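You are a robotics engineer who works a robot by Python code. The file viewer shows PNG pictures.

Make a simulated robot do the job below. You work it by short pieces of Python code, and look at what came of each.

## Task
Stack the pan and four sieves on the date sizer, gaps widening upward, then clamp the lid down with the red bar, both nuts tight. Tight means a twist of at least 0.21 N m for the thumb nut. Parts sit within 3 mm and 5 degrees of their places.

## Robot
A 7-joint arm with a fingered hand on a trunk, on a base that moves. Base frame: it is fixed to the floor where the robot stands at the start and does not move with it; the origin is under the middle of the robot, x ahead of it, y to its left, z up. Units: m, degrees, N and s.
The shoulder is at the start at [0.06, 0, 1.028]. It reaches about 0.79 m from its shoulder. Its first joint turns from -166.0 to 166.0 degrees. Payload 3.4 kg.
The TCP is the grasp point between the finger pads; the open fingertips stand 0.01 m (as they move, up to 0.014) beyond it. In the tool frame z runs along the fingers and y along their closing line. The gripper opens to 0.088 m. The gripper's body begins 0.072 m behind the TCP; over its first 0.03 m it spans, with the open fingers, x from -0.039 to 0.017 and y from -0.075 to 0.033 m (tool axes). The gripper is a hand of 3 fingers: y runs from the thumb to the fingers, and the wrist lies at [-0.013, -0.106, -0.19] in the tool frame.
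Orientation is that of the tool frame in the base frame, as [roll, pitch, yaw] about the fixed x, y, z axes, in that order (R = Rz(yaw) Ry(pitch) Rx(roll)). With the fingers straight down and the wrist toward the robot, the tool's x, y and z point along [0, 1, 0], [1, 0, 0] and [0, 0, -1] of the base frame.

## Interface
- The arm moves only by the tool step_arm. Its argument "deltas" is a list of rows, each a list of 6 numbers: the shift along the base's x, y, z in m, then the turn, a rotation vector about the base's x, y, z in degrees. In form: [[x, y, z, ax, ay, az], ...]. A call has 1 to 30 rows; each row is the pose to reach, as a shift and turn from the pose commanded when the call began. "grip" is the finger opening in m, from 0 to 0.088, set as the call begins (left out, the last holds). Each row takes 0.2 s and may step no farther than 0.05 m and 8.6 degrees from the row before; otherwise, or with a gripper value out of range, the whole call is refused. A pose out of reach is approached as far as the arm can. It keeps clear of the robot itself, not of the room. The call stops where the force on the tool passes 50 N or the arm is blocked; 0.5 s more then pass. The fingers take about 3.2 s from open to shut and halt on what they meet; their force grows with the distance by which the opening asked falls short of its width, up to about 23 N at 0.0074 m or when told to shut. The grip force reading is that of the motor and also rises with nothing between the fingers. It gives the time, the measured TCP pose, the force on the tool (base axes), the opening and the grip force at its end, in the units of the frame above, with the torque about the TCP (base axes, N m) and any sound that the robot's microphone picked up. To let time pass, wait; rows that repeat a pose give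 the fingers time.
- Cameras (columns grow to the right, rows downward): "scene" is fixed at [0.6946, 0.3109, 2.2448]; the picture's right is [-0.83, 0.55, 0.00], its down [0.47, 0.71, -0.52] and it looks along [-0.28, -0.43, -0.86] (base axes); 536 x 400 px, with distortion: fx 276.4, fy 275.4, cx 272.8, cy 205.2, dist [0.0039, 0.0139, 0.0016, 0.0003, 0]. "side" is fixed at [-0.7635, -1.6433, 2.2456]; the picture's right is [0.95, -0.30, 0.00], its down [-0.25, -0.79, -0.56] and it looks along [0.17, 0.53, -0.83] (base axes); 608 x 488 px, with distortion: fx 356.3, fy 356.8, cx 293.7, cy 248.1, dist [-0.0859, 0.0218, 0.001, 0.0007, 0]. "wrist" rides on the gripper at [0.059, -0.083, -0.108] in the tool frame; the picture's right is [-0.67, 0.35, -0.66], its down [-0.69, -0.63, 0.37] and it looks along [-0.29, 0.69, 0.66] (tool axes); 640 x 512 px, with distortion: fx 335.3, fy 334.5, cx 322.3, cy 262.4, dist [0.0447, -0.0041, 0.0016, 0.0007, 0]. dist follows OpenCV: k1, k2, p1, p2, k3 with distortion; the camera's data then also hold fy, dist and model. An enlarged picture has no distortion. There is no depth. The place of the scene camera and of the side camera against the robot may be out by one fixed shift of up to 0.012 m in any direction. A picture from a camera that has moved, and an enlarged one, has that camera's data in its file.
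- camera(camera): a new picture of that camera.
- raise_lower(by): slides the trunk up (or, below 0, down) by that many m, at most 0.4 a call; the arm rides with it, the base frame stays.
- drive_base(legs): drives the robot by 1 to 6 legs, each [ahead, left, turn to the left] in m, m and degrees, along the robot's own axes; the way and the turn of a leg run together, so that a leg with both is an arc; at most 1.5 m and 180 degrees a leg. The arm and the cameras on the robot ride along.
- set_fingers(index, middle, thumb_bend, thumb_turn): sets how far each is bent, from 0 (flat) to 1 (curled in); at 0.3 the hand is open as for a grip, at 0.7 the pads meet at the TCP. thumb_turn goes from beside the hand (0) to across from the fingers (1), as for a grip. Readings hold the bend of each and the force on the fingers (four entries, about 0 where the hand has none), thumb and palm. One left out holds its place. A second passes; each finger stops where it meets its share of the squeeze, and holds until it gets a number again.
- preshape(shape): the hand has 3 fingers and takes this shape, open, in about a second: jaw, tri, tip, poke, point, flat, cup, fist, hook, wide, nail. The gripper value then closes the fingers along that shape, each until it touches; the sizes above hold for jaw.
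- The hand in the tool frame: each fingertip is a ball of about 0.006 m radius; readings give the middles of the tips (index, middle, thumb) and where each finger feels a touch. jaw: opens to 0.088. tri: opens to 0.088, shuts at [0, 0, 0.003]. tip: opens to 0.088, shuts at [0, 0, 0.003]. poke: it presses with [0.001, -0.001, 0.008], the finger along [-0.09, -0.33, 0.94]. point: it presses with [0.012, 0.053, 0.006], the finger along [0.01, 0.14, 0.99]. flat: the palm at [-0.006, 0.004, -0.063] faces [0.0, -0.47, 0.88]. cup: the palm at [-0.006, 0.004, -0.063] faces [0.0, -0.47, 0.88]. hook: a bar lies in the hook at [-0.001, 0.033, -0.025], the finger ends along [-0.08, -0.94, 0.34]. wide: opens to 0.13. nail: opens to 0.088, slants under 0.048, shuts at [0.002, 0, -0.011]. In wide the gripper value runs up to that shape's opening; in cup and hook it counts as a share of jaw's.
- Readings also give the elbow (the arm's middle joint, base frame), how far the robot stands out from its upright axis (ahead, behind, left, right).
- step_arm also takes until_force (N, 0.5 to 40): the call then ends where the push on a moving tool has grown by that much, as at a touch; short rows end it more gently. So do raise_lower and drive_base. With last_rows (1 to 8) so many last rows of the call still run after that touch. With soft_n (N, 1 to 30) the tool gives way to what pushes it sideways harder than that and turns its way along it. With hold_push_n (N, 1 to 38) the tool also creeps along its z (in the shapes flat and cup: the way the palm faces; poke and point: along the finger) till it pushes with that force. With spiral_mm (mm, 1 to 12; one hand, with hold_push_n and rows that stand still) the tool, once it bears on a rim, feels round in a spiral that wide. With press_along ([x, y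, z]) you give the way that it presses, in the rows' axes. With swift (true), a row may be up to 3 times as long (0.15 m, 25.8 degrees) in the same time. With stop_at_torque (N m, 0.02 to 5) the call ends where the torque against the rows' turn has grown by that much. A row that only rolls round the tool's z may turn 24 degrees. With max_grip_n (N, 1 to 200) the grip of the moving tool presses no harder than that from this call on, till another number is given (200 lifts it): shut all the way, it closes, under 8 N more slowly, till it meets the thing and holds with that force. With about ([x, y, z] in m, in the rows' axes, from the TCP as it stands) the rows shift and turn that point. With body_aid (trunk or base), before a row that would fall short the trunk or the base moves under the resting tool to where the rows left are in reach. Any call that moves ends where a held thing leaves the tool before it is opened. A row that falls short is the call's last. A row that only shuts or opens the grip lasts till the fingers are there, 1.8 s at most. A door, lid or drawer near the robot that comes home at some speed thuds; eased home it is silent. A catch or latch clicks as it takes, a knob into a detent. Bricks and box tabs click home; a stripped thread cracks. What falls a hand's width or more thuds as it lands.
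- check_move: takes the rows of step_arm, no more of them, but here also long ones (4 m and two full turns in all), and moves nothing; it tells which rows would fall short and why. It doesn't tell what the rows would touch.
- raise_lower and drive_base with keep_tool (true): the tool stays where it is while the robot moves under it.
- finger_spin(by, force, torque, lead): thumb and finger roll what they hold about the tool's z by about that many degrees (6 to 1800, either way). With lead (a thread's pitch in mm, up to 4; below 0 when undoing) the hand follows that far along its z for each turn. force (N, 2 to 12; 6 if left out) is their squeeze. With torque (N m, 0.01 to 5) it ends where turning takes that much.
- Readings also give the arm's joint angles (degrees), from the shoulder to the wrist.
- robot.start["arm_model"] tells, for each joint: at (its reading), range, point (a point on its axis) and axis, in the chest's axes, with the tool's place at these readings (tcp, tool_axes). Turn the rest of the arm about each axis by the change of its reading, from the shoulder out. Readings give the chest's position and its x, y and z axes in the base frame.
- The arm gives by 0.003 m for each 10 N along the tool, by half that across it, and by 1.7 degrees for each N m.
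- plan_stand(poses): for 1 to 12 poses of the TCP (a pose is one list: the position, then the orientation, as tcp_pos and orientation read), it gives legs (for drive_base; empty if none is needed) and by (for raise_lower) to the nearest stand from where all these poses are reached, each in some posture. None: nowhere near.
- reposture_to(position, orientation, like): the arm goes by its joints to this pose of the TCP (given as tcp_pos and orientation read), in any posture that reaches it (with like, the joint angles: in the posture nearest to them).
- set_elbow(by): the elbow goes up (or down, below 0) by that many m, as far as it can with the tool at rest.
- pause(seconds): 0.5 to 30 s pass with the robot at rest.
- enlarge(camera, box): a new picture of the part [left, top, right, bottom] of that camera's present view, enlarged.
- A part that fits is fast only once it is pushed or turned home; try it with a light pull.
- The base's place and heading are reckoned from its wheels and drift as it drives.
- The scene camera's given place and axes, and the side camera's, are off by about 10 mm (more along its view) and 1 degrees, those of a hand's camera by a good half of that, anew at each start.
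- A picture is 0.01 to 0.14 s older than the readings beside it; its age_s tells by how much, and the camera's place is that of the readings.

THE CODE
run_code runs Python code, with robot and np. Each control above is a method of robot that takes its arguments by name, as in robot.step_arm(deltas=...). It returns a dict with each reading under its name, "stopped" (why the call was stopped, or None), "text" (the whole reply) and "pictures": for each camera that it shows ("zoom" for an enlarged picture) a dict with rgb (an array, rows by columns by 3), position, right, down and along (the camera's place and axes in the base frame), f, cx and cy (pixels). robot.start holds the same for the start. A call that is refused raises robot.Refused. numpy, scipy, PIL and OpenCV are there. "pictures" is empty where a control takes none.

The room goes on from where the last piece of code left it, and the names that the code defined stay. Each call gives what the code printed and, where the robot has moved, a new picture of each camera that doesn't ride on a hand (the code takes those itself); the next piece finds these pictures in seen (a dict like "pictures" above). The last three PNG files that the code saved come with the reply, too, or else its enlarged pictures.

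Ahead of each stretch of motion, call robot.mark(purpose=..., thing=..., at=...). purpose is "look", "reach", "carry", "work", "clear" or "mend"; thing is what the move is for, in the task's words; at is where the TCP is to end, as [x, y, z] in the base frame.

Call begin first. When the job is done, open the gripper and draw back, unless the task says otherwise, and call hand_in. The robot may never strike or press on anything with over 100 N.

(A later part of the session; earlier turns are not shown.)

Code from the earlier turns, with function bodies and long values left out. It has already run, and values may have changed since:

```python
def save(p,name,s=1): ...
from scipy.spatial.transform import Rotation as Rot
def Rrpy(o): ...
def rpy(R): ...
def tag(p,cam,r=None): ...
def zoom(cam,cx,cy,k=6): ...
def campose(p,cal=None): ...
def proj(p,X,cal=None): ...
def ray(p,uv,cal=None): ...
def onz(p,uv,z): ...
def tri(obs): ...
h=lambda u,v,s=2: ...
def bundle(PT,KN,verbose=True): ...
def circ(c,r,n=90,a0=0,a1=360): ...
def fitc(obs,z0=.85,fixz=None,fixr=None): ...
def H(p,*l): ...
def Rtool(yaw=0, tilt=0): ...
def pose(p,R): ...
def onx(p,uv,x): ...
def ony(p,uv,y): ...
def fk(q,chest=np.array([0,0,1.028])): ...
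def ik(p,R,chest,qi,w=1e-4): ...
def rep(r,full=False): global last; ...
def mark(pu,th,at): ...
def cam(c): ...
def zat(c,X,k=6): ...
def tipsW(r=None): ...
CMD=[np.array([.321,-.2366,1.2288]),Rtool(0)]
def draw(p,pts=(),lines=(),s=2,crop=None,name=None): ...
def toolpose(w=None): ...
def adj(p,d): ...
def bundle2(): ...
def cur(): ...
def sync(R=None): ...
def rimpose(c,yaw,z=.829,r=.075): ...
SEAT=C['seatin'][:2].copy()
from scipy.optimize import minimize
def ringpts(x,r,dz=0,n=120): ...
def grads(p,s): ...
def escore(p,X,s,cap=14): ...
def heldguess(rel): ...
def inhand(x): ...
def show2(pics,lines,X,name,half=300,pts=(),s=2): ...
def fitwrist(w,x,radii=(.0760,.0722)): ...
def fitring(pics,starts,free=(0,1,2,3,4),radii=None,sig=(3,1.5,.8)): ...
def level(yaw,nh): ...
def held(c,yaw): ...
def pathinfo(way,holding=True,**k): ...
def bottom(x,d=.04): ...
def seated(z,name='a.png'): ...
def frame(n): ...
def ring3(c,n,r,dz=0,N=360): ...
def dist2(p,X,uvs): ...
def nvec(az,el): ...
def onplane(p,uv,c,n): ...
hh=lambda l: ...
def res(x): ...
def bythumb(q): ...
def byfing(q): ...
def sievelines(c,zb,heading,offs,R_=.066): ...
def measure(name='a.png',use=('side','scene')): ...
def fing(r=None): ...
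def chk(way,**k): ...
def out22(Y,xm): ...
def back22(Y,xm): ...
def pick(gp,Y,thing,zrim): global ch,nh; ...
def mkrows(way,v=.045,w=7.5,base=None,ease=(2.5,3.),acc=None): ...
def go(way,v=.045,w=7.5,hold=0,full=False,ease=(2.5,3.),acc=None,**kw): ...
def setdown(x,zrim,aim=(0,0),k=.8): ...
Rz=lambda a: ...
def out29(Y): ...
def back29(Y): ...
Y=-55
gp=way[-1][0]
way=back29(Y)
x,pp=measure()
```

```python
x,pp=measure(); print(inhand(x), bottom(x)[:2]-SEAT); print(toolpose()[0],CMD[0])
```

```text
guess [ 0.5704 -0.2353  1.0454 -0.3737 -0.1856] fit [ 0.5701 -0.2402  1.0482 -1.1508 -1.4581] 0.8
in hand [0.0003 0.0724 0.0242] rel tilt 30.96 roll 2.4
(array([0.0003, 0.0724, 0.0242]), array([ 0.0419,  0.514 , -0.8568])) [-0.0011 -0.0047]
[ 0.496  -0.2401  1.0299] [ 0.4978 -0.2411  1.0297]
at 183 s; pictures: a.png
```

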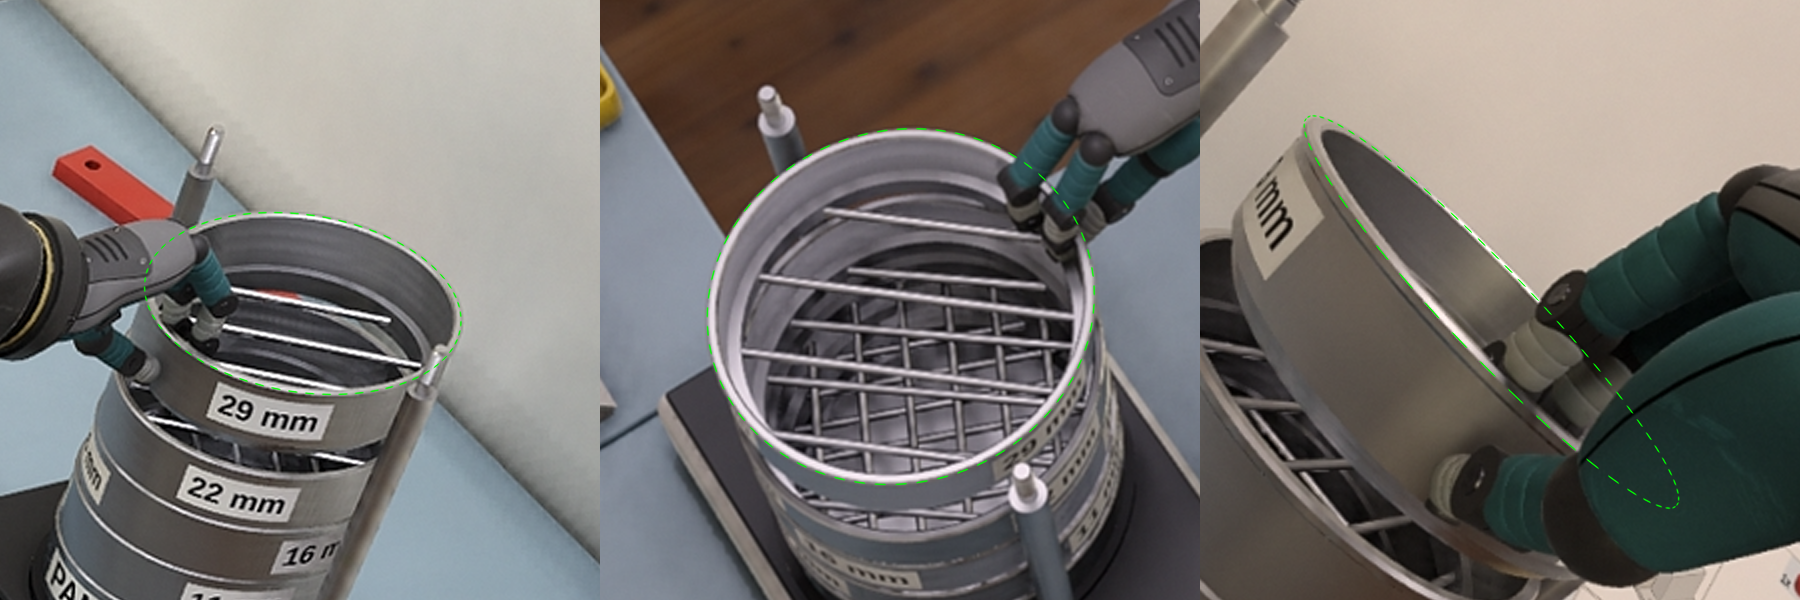

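```python
x=setdown(x,1.0293,aim=(-.0007,.0006))
```

```text
t 184.7 stop None p [0.4985, -0.2357, 1.0132] o [148.7, -2.2, 89.9] F [1.1, 0.4, 0.3] T [-0.01, 0.14, 0.01] gap 0.0035 gf 15.1 q [130.8, 101.9, 112.3, 131.3, -82.6, 46.3, 0.7] {}
tips [[0.0062, 0.0063, 0.0029], [-0.0088, 0.0065, 0.003], [-0.0004, -0.0072, 0.0016]] f [9.7, 5.6, 0.0, 0.0, 14.4, 0.1] touch [[0.0082, 0.0106, -0.0127], [-0.01, 0.0029, 0.0012], [0.0013, -0.0033, 0.0044]]
[ 0.4984 -0.2366  1.0125] [ 0.4987 -0.2362  1.0111]
rim [ 0.5718 -0.2377  1.0308 -0.1065 -1.233 ] 0.782 off [-0.0005 -0.0014]
at 185 s; pictures: scene, side, a.png
```

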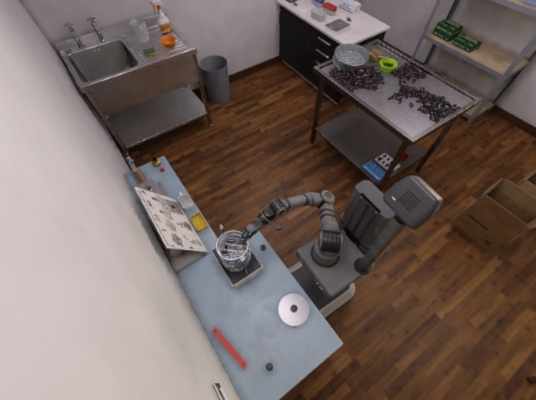

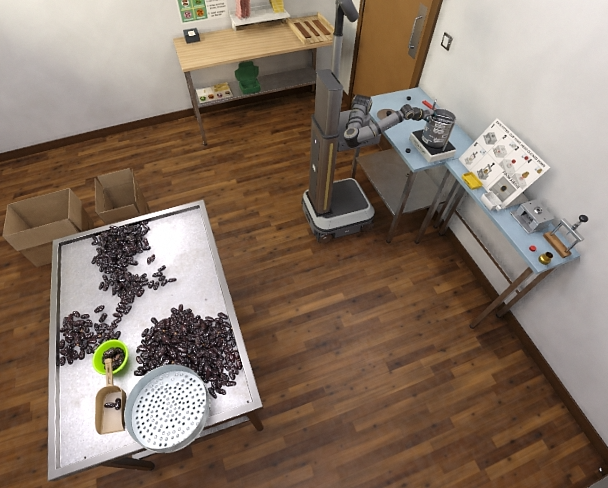

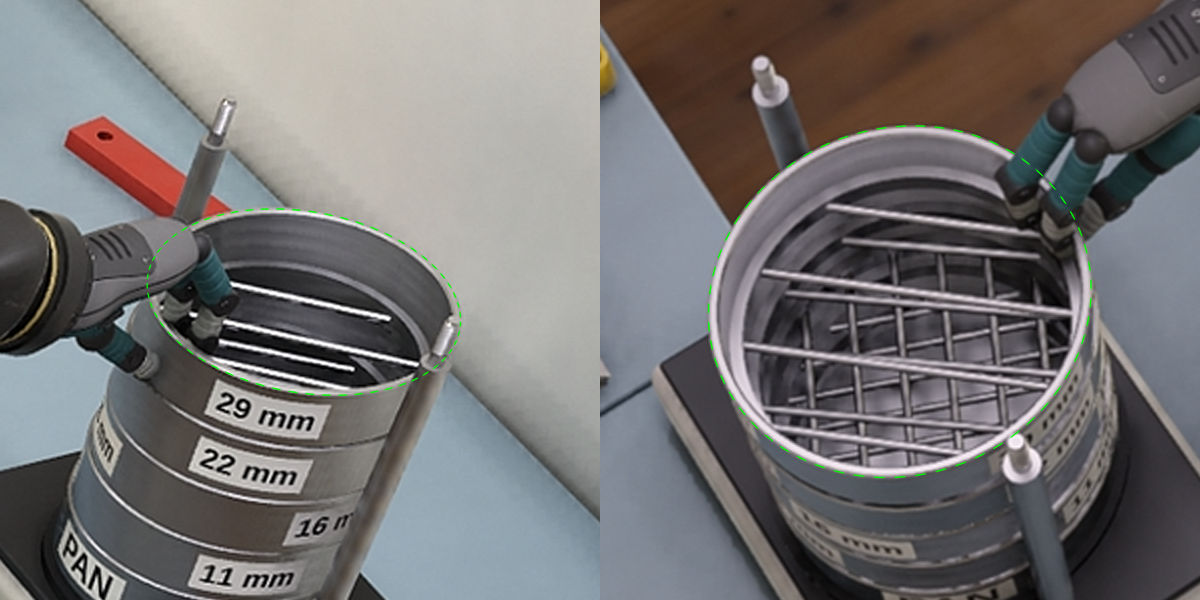

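```python
mark('clear','29 mm sieve',CMD[0]+[0,0,.06])
r=go([(CMD[0]+[0,.0006,0],CMD[1])],grip=.026); fing()
x=seated(1.0293)
s1=zat('side',[[.4592,.1293,.82]]); s2=zat('scene',[[.4592,.1293,.82]])
show2([s1,s2],[],np.array([.4592,.1293,.82]),'b.png')
```

```text
t 186.1 stop None p [0.4971, -0.2358, 1.0114] o [148.7, -2.2, 89.9] F [0.4, 0.2, -0.3] T [0.01, -0.05, 0.02] gap 0.0264 gf 0.0 q [130.9, 102.0, 112.1, 131.5, -82.7, 46.2, 0.8] {}
tips [[0.0051, 0.0192, 0.003], [-0.0104, 0.0175, 0.003], [-0.0007, -0.0197, 0.002]] f [0.0, 0.0, 0.0, 0.0, 0.0, 0.0] touch None
rim [ 0.5722 -0.2373  1.0293  0.0509  0.4476] 0.792 off [-0.    -0.001]
at 186 s; pictures: scene, side, a.png, b.png
```

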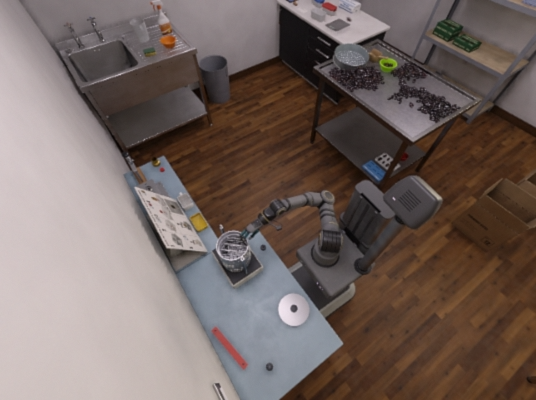

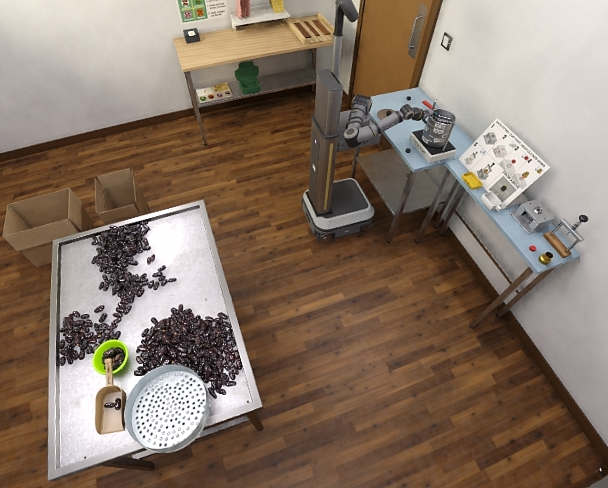

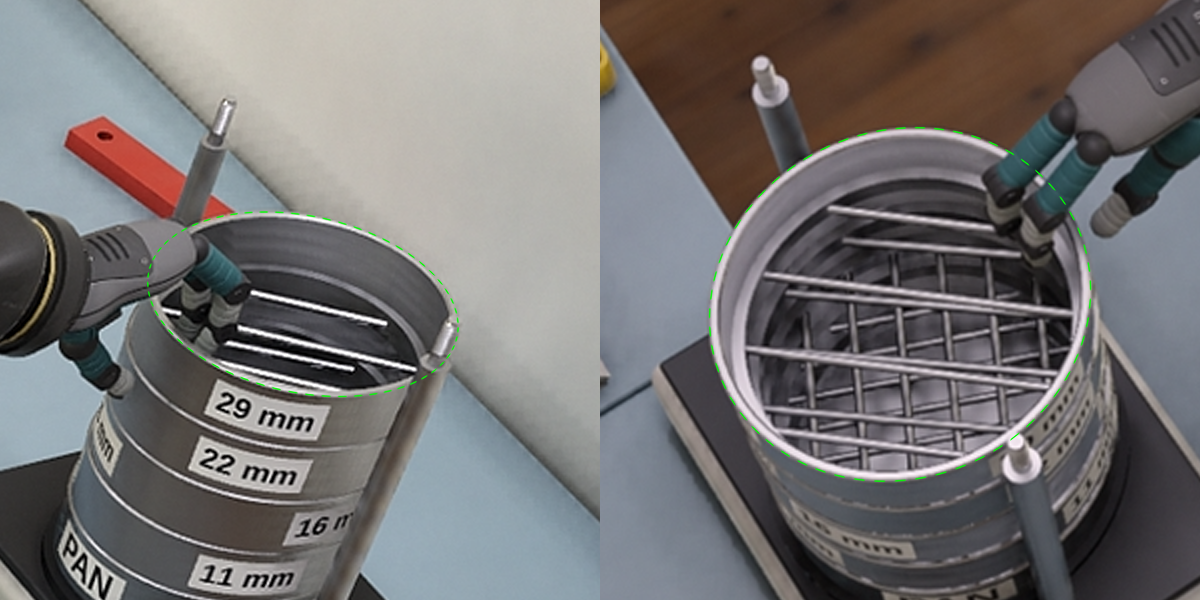

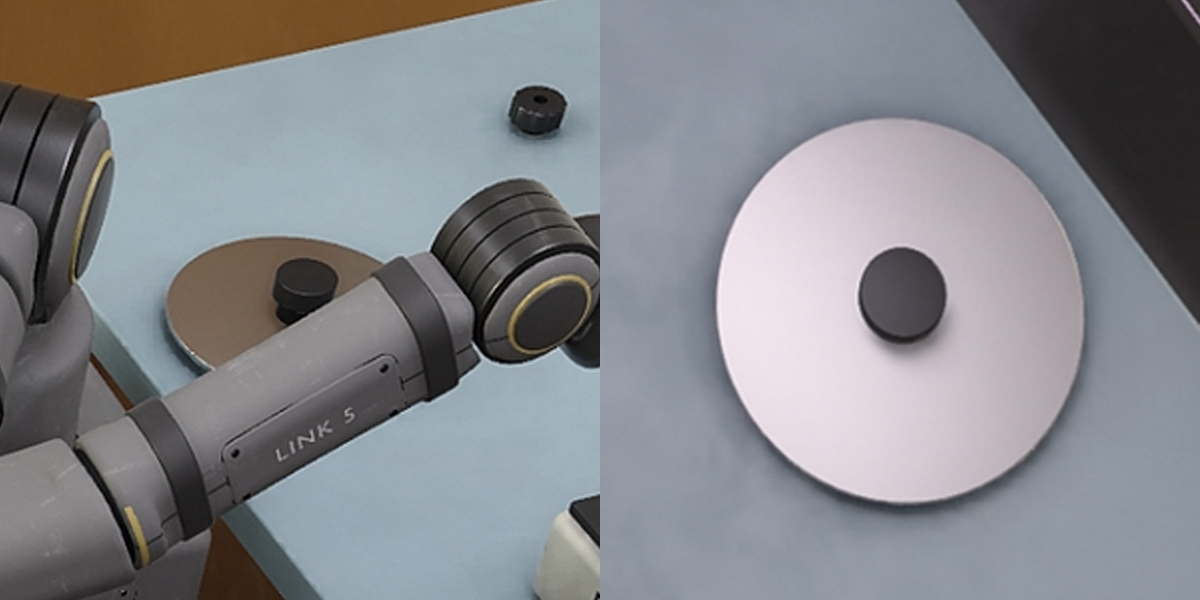

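```python
def fitdisc(pics,c,r,fixr=False,fixz=False,sig=(2,1.2,.8,.8),arcs=None):
    x=np.r_[c,r]; free=[0,1]+([] if fixz else [2])+([] if fixr else [3])
    for s in sig:
        def f(d):
            y=x.copy(); y[free]+=d*.001
            return -np.mean([escore(p,circ(y[:3],y[3],72,*(arcs or {}).get(p['cam'],(0,360))),s) for p in pics])
        m=minimize(f,np.zeros(len(free)),method='Nelder-Mead',options=dict(initial_simplex=np.vstack([np.zeros(len(free)),np.eye(len(free))*s/2]),xatol=.02,fatol=1e-4))
        x[free]+=m.x*.001
    return x,round(-m.fun,3)
k,sc_=fitdisc([s1,s2],[.4592,.1293,.836],.0165); print(k,sc_)
l,sc_=fitdisc([s1,s2],[.4592,.1293,.811],.076); print(l,sc_)
show2([s1,s2],[circ(k[:3],k[3]),circ(k[:3]-[0,0,.012],k[3])],k[:3],'a.png',s=6)
```

```text
[0.4598 0.13   0.8352 0.0182] 0.845
[0.4589 0.1294 0.8107 0.0761] 0.698
at 186 s; pictures: a.png
```

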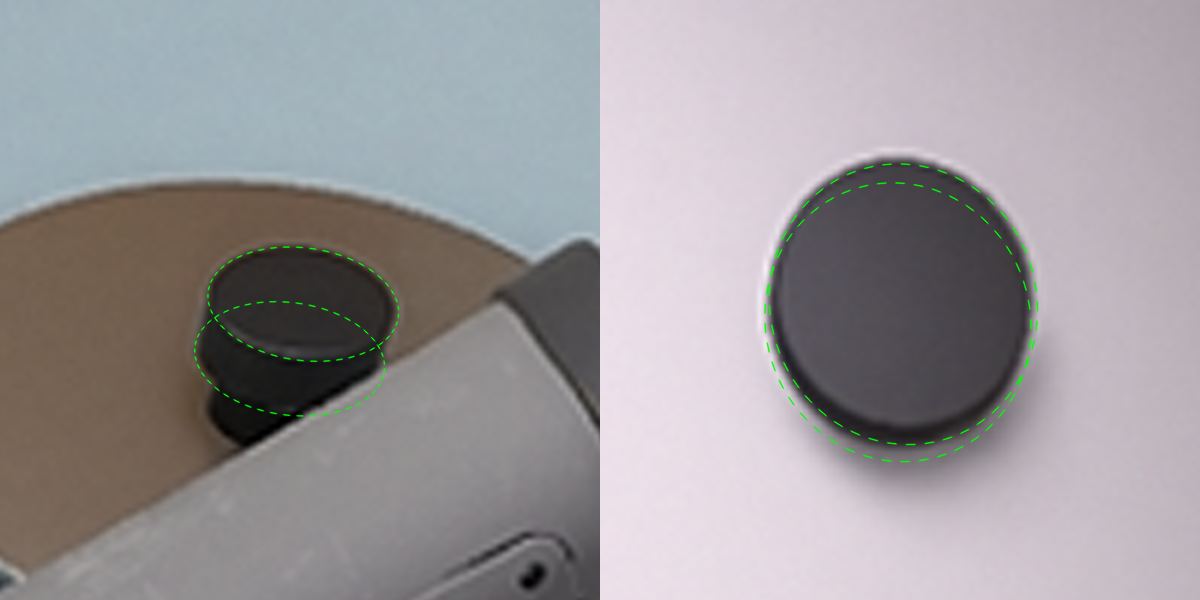

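```python
cl=np.array([.4591,.1293]); p1=CMD[0].copy(); R1=CMD[1].copy()
def outlid(Y,T=0):
    return [(p1+[.002,0,.055],R1),([.495,-.20,1.11],Rtool(Y*.15,24)),([.49,-.08,1.11],Rtool(Y*.5,10)),([.475,.06,1.03],Rtool(Y*.85,T)),([cl[0],cl[1]-.003,.94],Rtool(Y,T)),([*cl,.875],Rtool(Y,T)),([*cl,.83],Rtool(Y,T))]
for Y in (-40,-50,-60,-70,-80):
    print(Y); chk(outlid(Y))
pathinfo(outlid(-60),holding=False)
```

```text
-40
16 rows: every row is in reach
-50
17 rows: every row is in reach
-60
17 rows: every row is in reach
-70
18 rows: every row is in reach
-80
19 rows: every row is in reach
tcp | load-post, hand-post, wrist-shoulder
[[ 0.499 -0.236  1.011  9.     0.082  0.302]
 [ 0.5   -0.236  1.029  9.     0.081  0.308]
 [ 0.501 -0.236  1.064  9.     0.081  0.323]
 [ 0.498 -0.219  1.1    9.     0.071  0.324]
 [ 0.495 -0.193  1.11   9.     0.059  0.316]
 [ 0.493 -0.162  1.11   9.     0.047  0.308]
 [ 0.492 -0.126  1.11   9.     0.047  0.308]
 [ 0.49  -0.087  1.11   9.     0.062  0.315]
 [ 0.488 -0.046  1.103  9.     0.089  0.324]
 [ 0.484 -0.007  1.083  9.     0.112  0.326]
 [ 0.48   0.029  1.057  9.     0.136  0.327]
 [ 0.475  0.062  1.028  9.     0.167  0.326]
 [ 0.467  0.094  0.998  9.     0.198  0.327]
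 [ 0.461  0.12   0.962  9.     0.224  0.328]
 [ 0.459  0.128  0.919  9.     0.232  0.32 ]
 [ 0.459  0.129  0.874  9.     0.234  0.312]
 [ 0.459  0.129  0.845  9.     0.234  0.31 ]
 [ 0.459  0.129  0.83   9.     0.234  0.31 ]]
min [9.     0.045  0.3017]
17 rows: every row is in reach
at 186 s; pictures: scene, side
```

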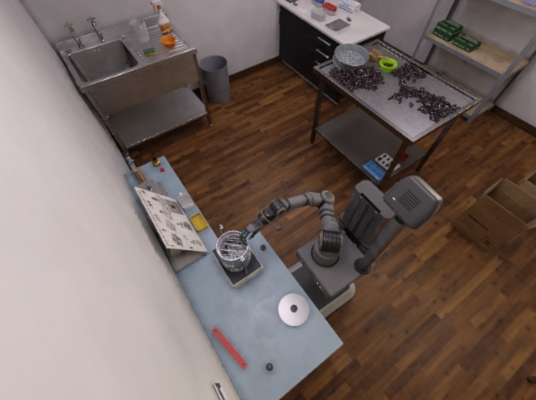

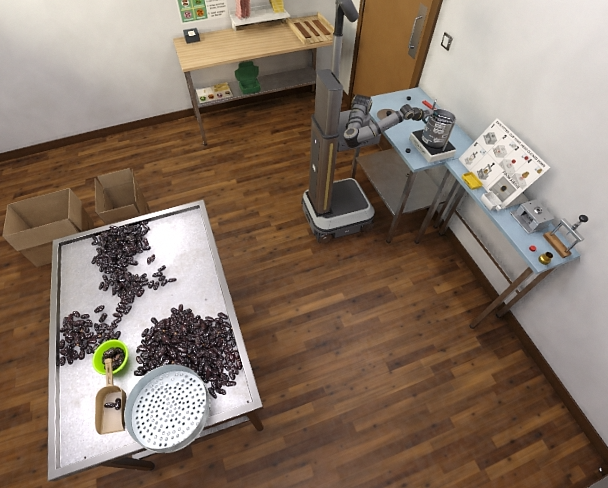

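```python
Y=-55; Rg=Rtool(Y,0)
way=outlid(Y); off=Rg@[.001,0,0]
way[-2]=(np.r_[cl,.875]+off,Rg); way[-1]=(np.r_[cl,.831]+off,Rg)
mark('reach','lid',way[-1][0])
assert chk(way,ease=(2.5,5))
r=go(way,ease=(2.5,5),grip=.058); fing(); print(toolpose()[0],CMD[0])
c=np.r_[cl,.837]
pp=[zat('side',[c]),zat('scene',[c]),cam('wrist')]
show2(pp,[circ(c,.0175)],c,'a.png')
```

```text
18 rows: every row is in reach
t 190.5 stop None p [0.4582, 0.1309, 0.8309] o [179.9, 0.1, 35.1] F [0.7, 0.4, -0.3] T [-0.02, -0.02, -0.01] gap 0.0557 gf 0.1 q [85.5, -27.2, 127.1, 131.1, -23.9, 40.4, 118.3] {}
tips [[0.0065, 0.0353, 0.0024], [-0.0102, 0.0353, 0.0026], [-0.0002, -0.0362, 0.0019]] f [0.0, 0.0, 0.1, 0.0, 0.0, 0.1] touch None
[0.4569 0.1314 0.8297] [0.4599 0.1299 0.831 ]
at 191 s; pictures: scene, side, a.png
```

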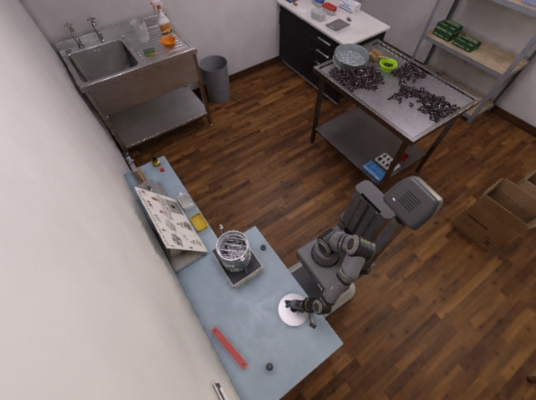

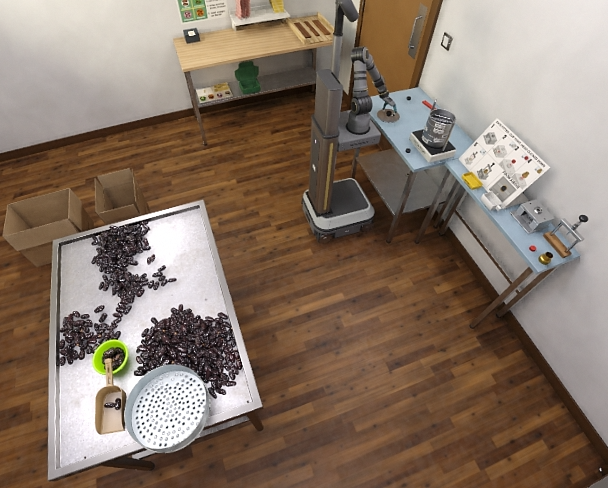

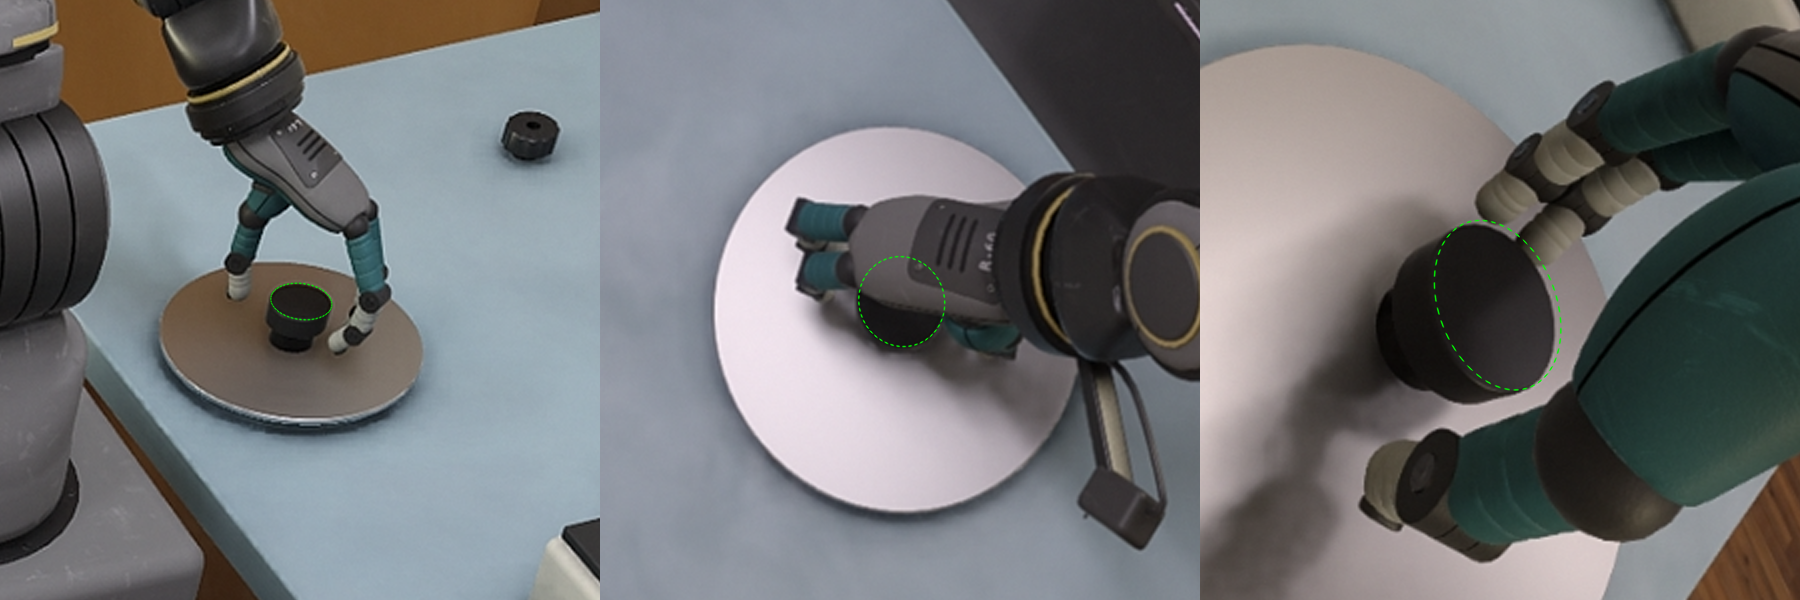

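```python
sync(CMD[1]); g=np.r_[cl,.832]+off
r=go([(g,Rg)],grip=.02,max_grip_n=13); fing(); print(toolpose()[0],g)
pp=[zat('side',[c]),zat('scene',[c]),cam('wrist')]
show2(pp,[circ(c,.0175)],c,'a.png')
```

```text
t 191.3 stop None p [0.463, 0.1313, 0.8352] o [179.8, 0.0, 34.9] F [-0.4, 0.5, 0.6] T [-0.02, 0.02, 0.01] gap 0.0341 gf 13.3 q [85.8, -26.8, 126.6, 130.9, -24.2, 40.7, 117.6] {}
tips [[0.0047, 0.0214, 0.0029], [-0.0099, 0.0224, 0.0029], [-0.0006, -0.0228, 0.0018]] f [0.5, 0.1, 0.0, 0.0, 0.5, 0.1] touch [[0.004, 0.0163, 0.0037], None, [-0.001, -0.0168, 0.0028]]
[0.4618 0.13   0.8333] [0.4599 0.1299 0.832 ]
at 191 s; pictures: scene, side, a.png
```

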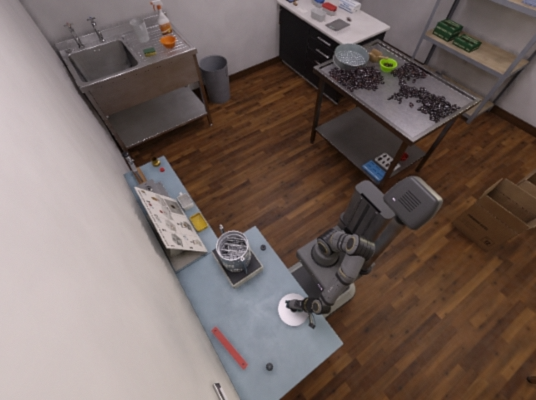

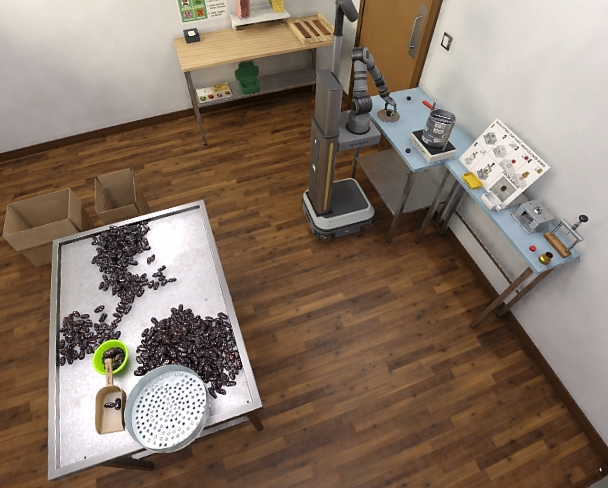

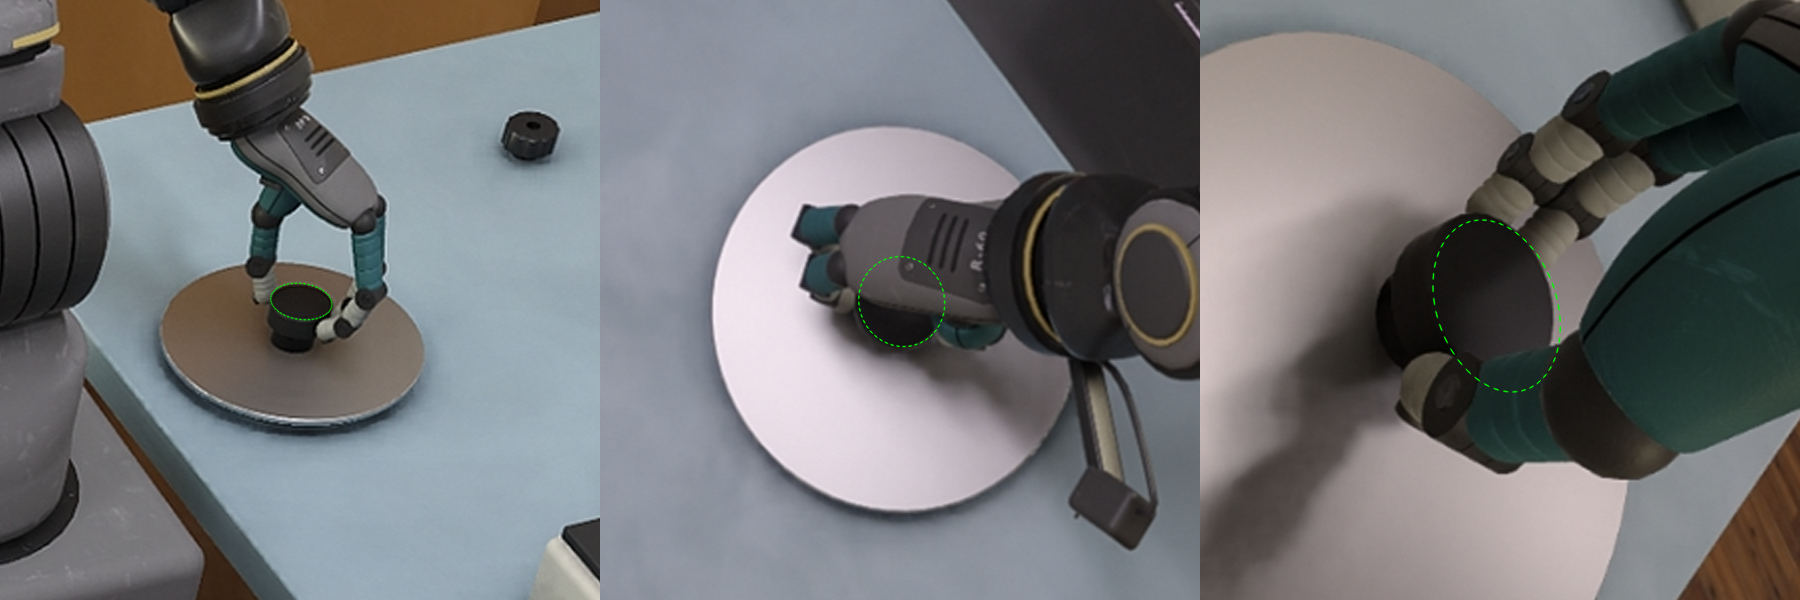

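```python
r=robot.camera(camera='wrist'); print(r['text'][:1500]); print(list(r.keys()))
```

```text
taken
['stopped', 'text', 'taken', 'pictures']
at 191 s; pictures: none, as the robot has not moved
```

```python
mark('carry','lid',[*SEAT,1.054])
r=go([(CMD[0]+[0,0,.035],Rg)],v=.012,ease=(5,2)); fing(); t,Rt=toolpose(); print(t,CMD[0])
def measlid(c0,name='a.png'):
    pp=[zat('side',[c0]),zat('scene',[c0]),cam('wrist')]
    x,sc_=fitring(pp[:2],[np.r_[c0,0,0],np.r_[c0+[0,0,.002],2,0],np.r_[c0,0,2],np.r_[c0,-2,-2]],radii=(.076,),sig=(3,1.5,.8)); print('lid',x,sc_)
    show2(pp,[ringpts(x,.076),ringpts(x,.0175,.026)],x[:3],name); return x,pp
x,pp=measlid(t-[0,0,.022]); ch,nh=inhand(x)
```

```text
t 193.0 stop None p [0.4629, 0.1303, 0.8688] o [179.8, 0.2, 35.1] F [0.0, 0.4, -2.4] T [0.0, 0.01, 0.01] gap 0.0306 gf 13.1 q [80.0, -19.3, 120.3, 130.7, -28.1, 47.4, 117.0] {}
tips [[0.0047, 0.0207, 0.0037], [-0.0105, 0.0215, 0.0027], [-0.0001, -0.0211, 0.0023]] f [6.9, 4.6, 0.0, 0.0, 11.4, 0.0] touch [[0.004, 0.0168, 0.0033], [-0.0078, 0.0168, 0.003], [-0.0002, -0.0173, 0.0016]]
[0.4627 0.1298 0.8684] [0.4599 0.1299 0.867 ]
lid [ 0.46    0.1273  0.8451  0.5709 -0.9795] 0.748
in hand [-0.0037  0.0004  0.0233] rel tilt 0.11 roll -1.03
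at 193 s; pictures: scene, side, a.png
```

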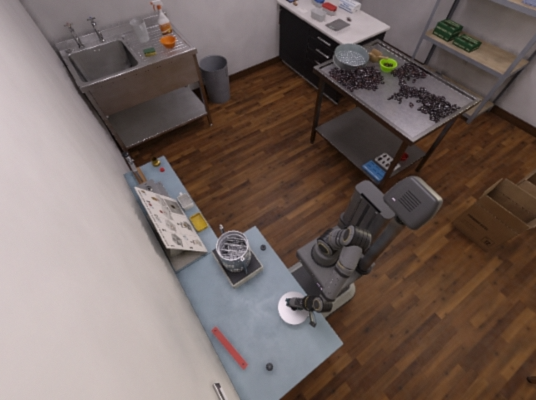

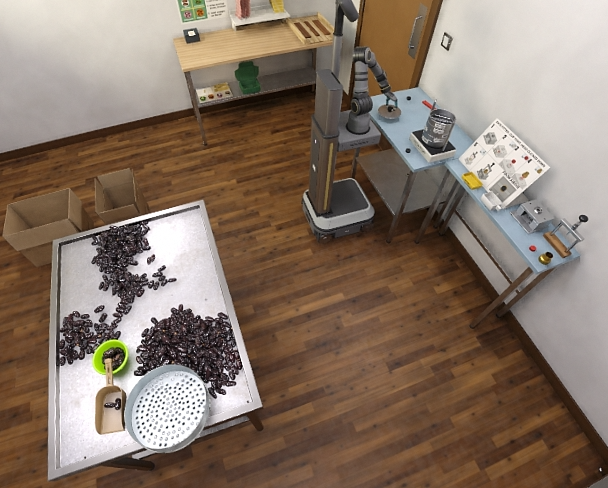

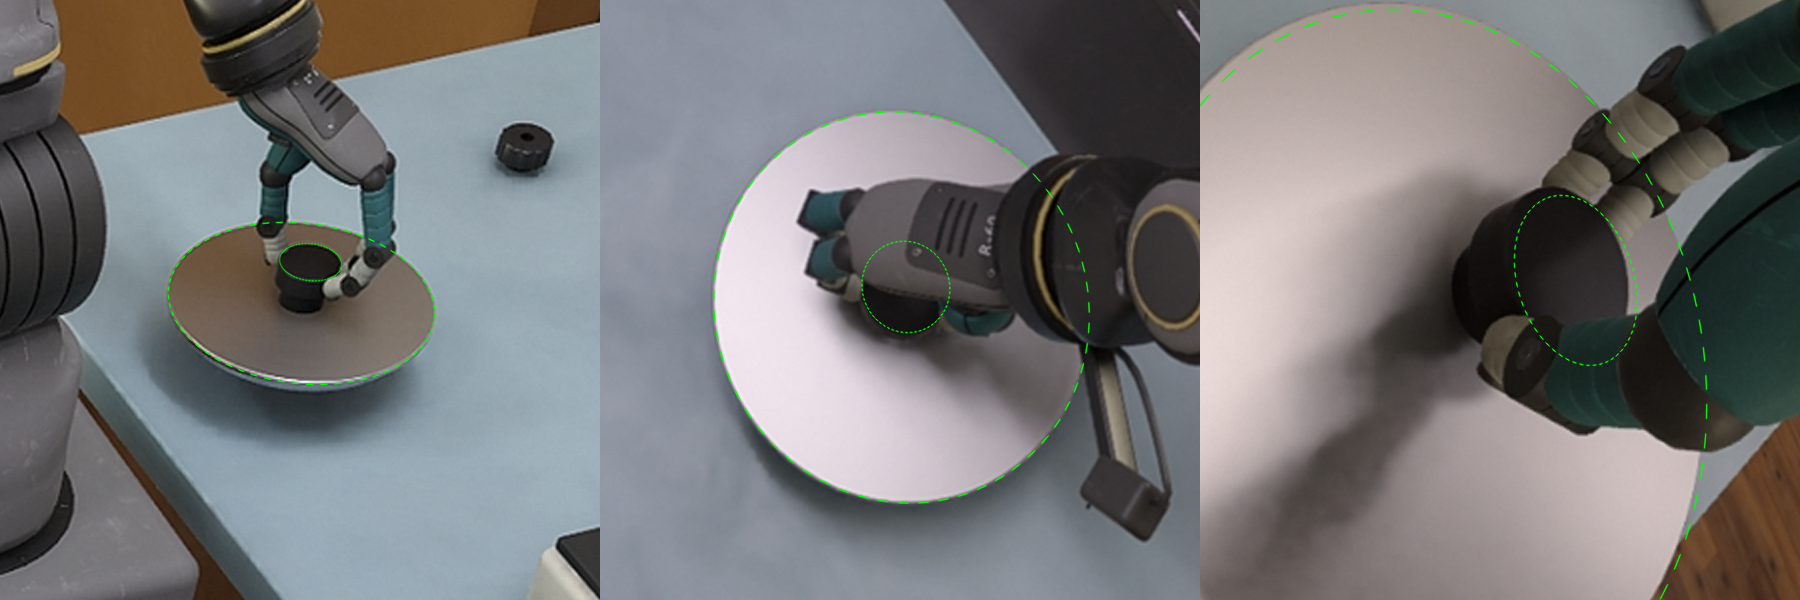

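```python
sync(CMD[1])
def hl(c,yaw):
    R=Rtool(yaw,0); return (np.array(c)-R@ch,R)
way=[hl([.463,.12,.93],Y),hl([.485,.06,1.06],-48),hl([.53,-.08,1.14],-32),hl([SEAT[0]-.006,SEAT[1]+.025,1.135],-18),hl([*SEAT,1.10],-15),hl([*SEAT,1.052],-15)]
pathinfo(way,holding=True)
```

```text
tcp | load-post, hand-post, wrist-shoulder
[[ 0.463  0.13   0.868  0.206  0.233  0.304]
 [ 0.463  0.129  0.886  0.205  0.233  0.307]
 [ 0.464  0.127  0.922  0.202  0.23   0.313]
 [ 0.467  0.12   0.966  0.195  0.223  0.325]
 [ 0.472  0.107  1.008  0.181  0.209  0.338]
 [ 0.479  0.088  1.047  0.16   0.189  0.351]
 [ 0.487  0.063  1.083  0.134  0.168  0.365]
 [ 0.498  0.032  1.113  0.101  0.148  0.379]
 [ 0.509 -0.003  1.138  0.065  0.123  0.394]
 [ 0.521 -0.041  1.157  0.028  0.097  0.409]
 [ 0.534 -0.083  1.163  0.019  0.069  0.421]
 [ 0.546 -0.126  1.163  0.019  0.05   0.434]
 [ 0.557 -0.169  1.161  0.019  0.05   0.452]
 [ 0.568 -0.212  1.157  0.015  0.068  0.473]
 [ 0.573 -0.233  1.12   0.013  0.064  0.463]
 [ 0.573 -0.233  1.09   0.013  0.057  0.446]
 [ 0.573 -0.233  1.075  0.013  0.056  0.437]]
min [0.0027 0.0472 0.3045]
16 rows: every row is in reach
at 193 s; pictures: scene, side
```

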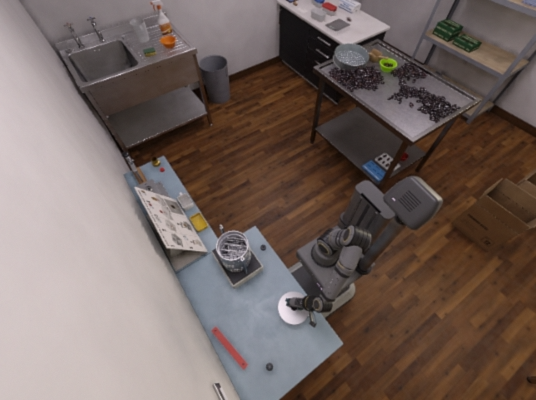

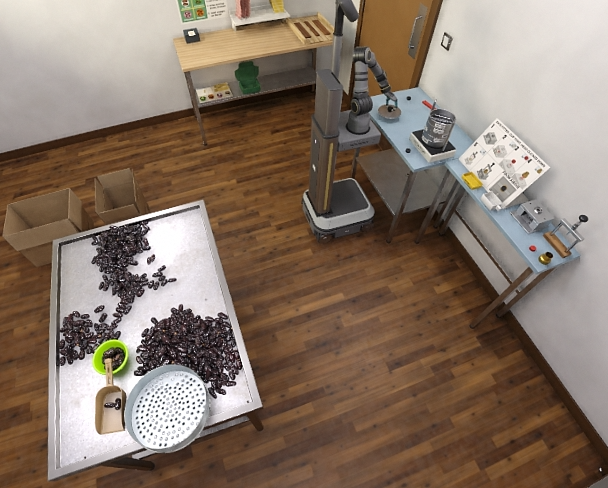

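```python
r=go(way,v=.044,w=5,ease=(3,4),acc=.009); fing(); t,Rt=toolpose(); print(t,CMD[0])
x,pp=measlid(t+Rt@ch); print(inhand(x), x[:2]-SEAT)
```

```text
t 198.4 stop None p [0.5709, -0.2334, 1.0756] o [179.9, 0.0, 75.0] F [-0.4, -0.1, -2.0] T [-0.01, -0.01, -0.03] gap 0.0286 gf 13.1 q [94.0, 71.0, 117.5, 95.7, -82.3, 80.1, 24.6] {}
tips [[0.0058, 0.0199, 0.0049], [-0.0095, 0.0207, 0.0036], [-0.0001, -0.0211, 0.0023]] f [6.7, 4.1, 0.1, 0.0, 11.1, 0.1] touch [[0.0053, 0.0176, 0.0037], [-0.0081, 0.0176, 0.0034], [0.0002, -0.0166, 0.0023]]
[ 0.5713 -0.2347  1.0746] [ 0.5728 -0.2327  1.0753]
lid [ 0.5712 -0.235   1.0507  0.7007  0.9374] 0.659
in hand [-0.0004 -0.0001  0.024 ] rel tilt 1.17 roll -0.35
(array([-0.0004, -0.0001,  0.024 ]), array([-0.0061,  0.0204, -0.9998])) [-0.001   0.0013]
at 198 s; pictures: scene, side, a.png
```

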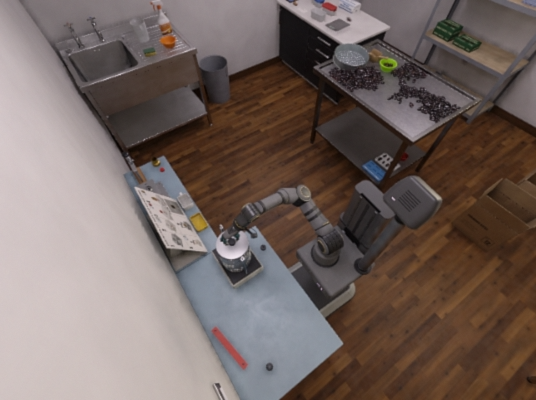

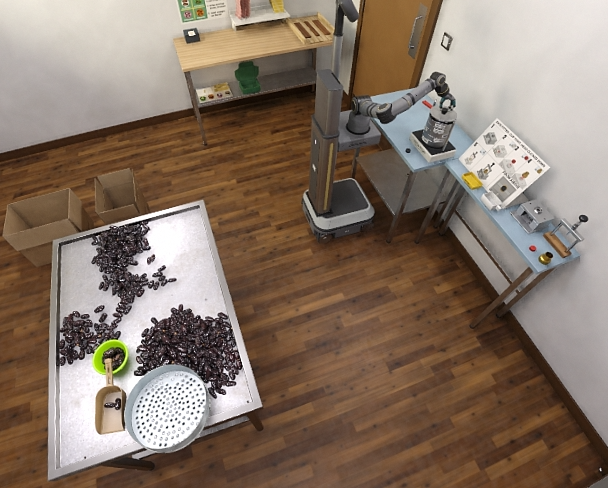

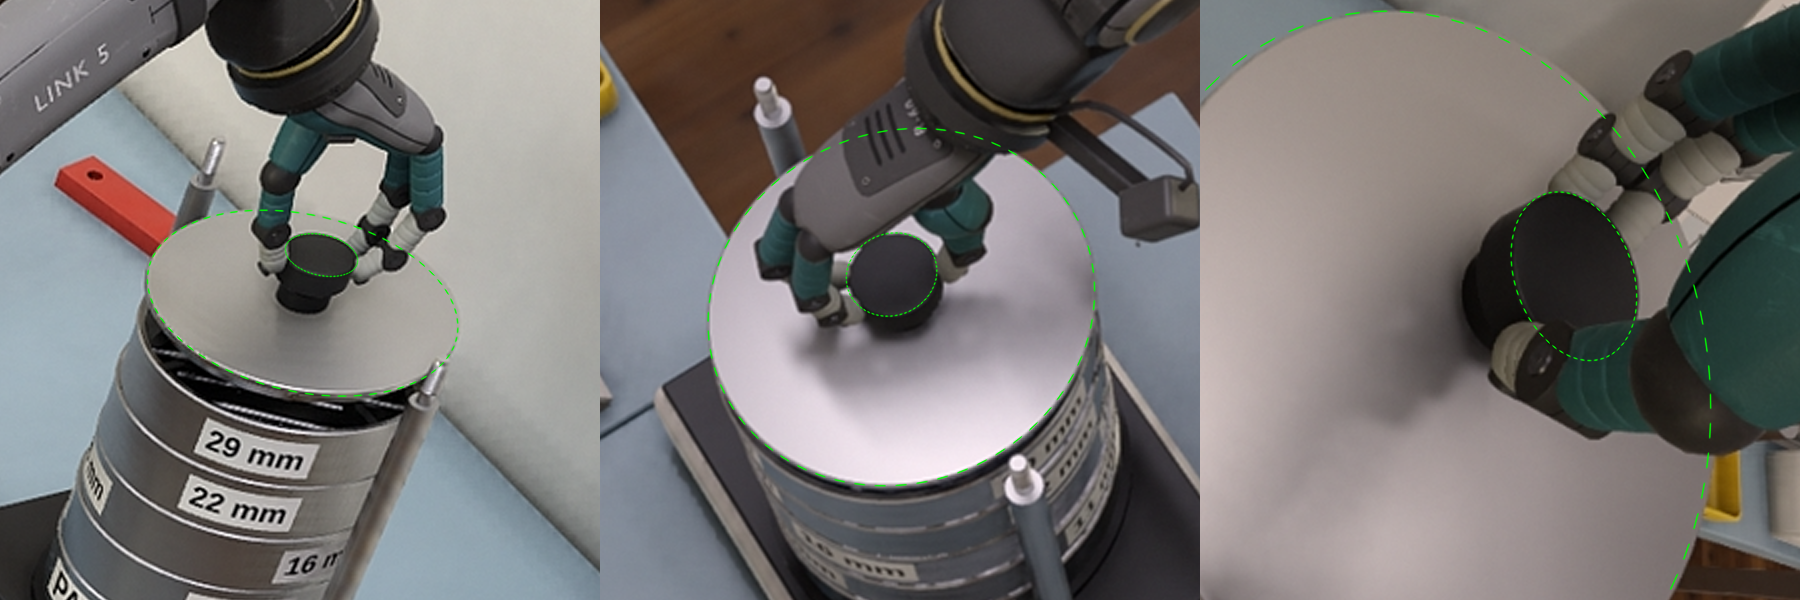

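```python
d=np.array([.0006,-.002,0]); R=CMD[1]
r=go([(CMD[0]+d+[0,0,-.007],R),(CMD[0]+d+[0,0,-.0195],R)],v=.003,w=1,ease=(1.5,2),until_force=5); fing(); t,Rt=toolpose(); print(t,CMD[0])
x,pp=measlid(np.r_[SEAT,1.033]); print(x[:2]-SEAT)
```

```text
t 200.8 stop stopped in row 8: the force on the tool changed by as much as was asked; the commanded pose now lies on the row's line, as far along as the tool got p [0.5728, -0.2354, 1.0591] o [179.9, 0.0, 75.0] F [0.6, -0.7, -0.5] T [-0.03, 0.05, -0.02] gap 0.0284 gf 12.9 q [94.6, 72.7, 116.2, 97.8, -83.9, 78.7, 25.3] {}
tips [[0.0058, 0.0199, 0.0049], [-0.0095, 0.0207, 0.0036], [-0.0001, -0.0211, 0.0023]] f [6.8, 4.2, 0.0, 0.0, 11.2, 0.0] touch [[0.005, 0.017, 0.0039], [-0.0082, 0.0171, 0.0037], [-0.0001, -0.0167, 0.0027]]
[ 0.5726 -0.2362  1.0586] [ 0.5726 -0.2362  1.0586]
lid [ 0.5728 -0.2357  1.0348  1.4277 -0.3025] 0.639
[0.0006 0.0007]
at 201 s; pictures: scene, side, a.png
```

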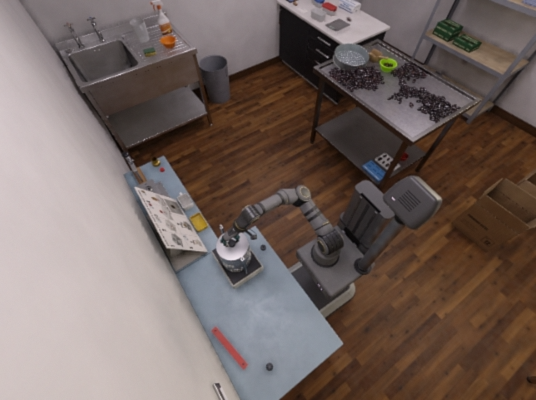

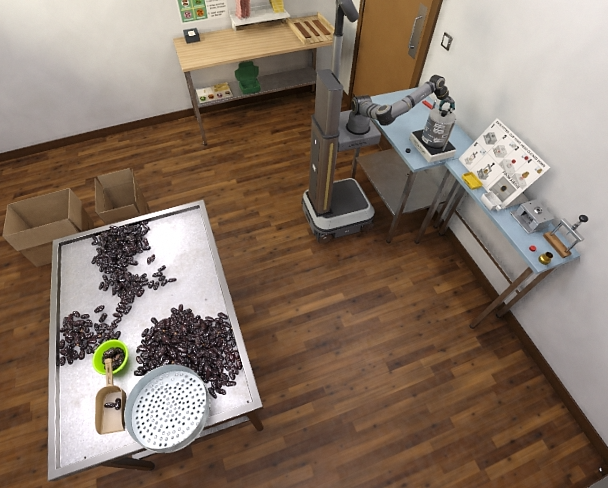

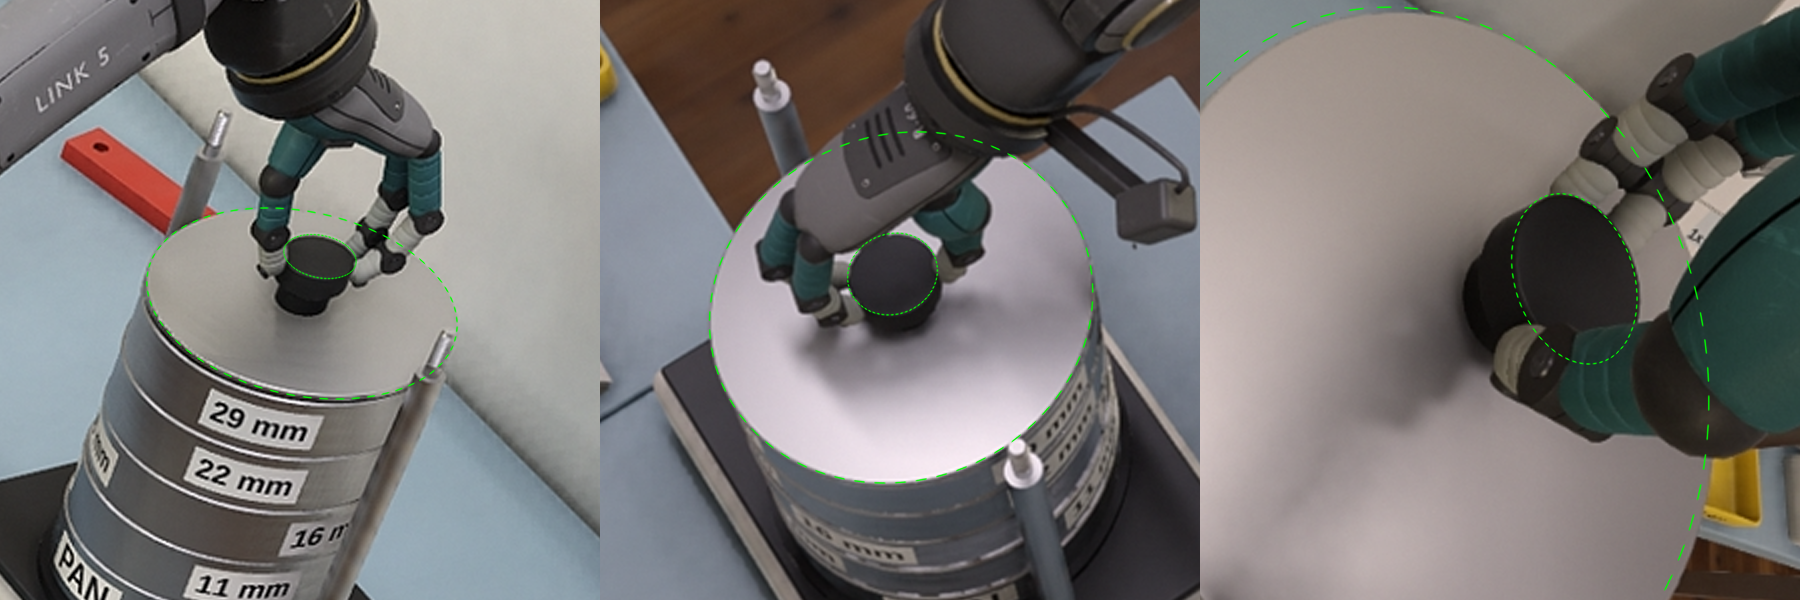

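```python
mark('clear','lid',CMD[0]+[0,0,.07])
r=go([(CMD[0],CMD[1])],grip=.052); fing()
x,pp=measlid(np.r_[SEAT,1.033]); print(x[:2]-SEAT)
cb=np.array([.805,.104,.811]); b1=zat('side',[cb]); b2=zat('scene',[cb])
def barlines(c,yaw,L=.226,W=.028,T=.012,S=.1936,rh=.005,tx=0,ty=0):
    Rm=Rot.from_rotvec([tx,ty,0],degrees=True).as_matrix()@Rot.from_euler('z',yaw,degrees=True).as_matrix()
    q=lambda a:np.array(c)+np.array(a)@Rm.T
    top=[[-W/2,-L/2,0],[W/2,-L/2,0],[W/2,L/2,0],[-W/2,L/2,0],[-W/2,-L/2,0]]
    return [q(top),q(np.array(top)-[0,0,T]),q(circ([0,S/2,0],rh,24)),q(circ([0,-S/2,0],rh,24))]
show2([b1,b2],barlines([.8047,.1036,.811],12.85),cb,'b.png',half=450,s=3)
```

```text
t 202.2 stop None p [0.5726, -0.2354, 1.0596] o [179.9, 0.0, 75.0] F [-0.3, 0.6, -0.3] T [0.02, -0.01, 0.01] gap 0.0521 gf 0.1 q [94.6, 72.7, 116.2, 97.7, -83.8, 78.7, 25.3] {}
tips [[0.0053, 0.0321, 0.0039], [-0.0102, 0.0321, 0.0035], [-0.0002, -0.032, 0.0029]] f [0.0, 0.0, 0.0, 0.1, 0.0, 0.0] touch None
lid [ 0.5725 -0.2354  1.0326  0.2203  0.1003] 0.638
[0.0003 0.001 ]
at 202 s; pictures: scene, side, a.png, b.png
```

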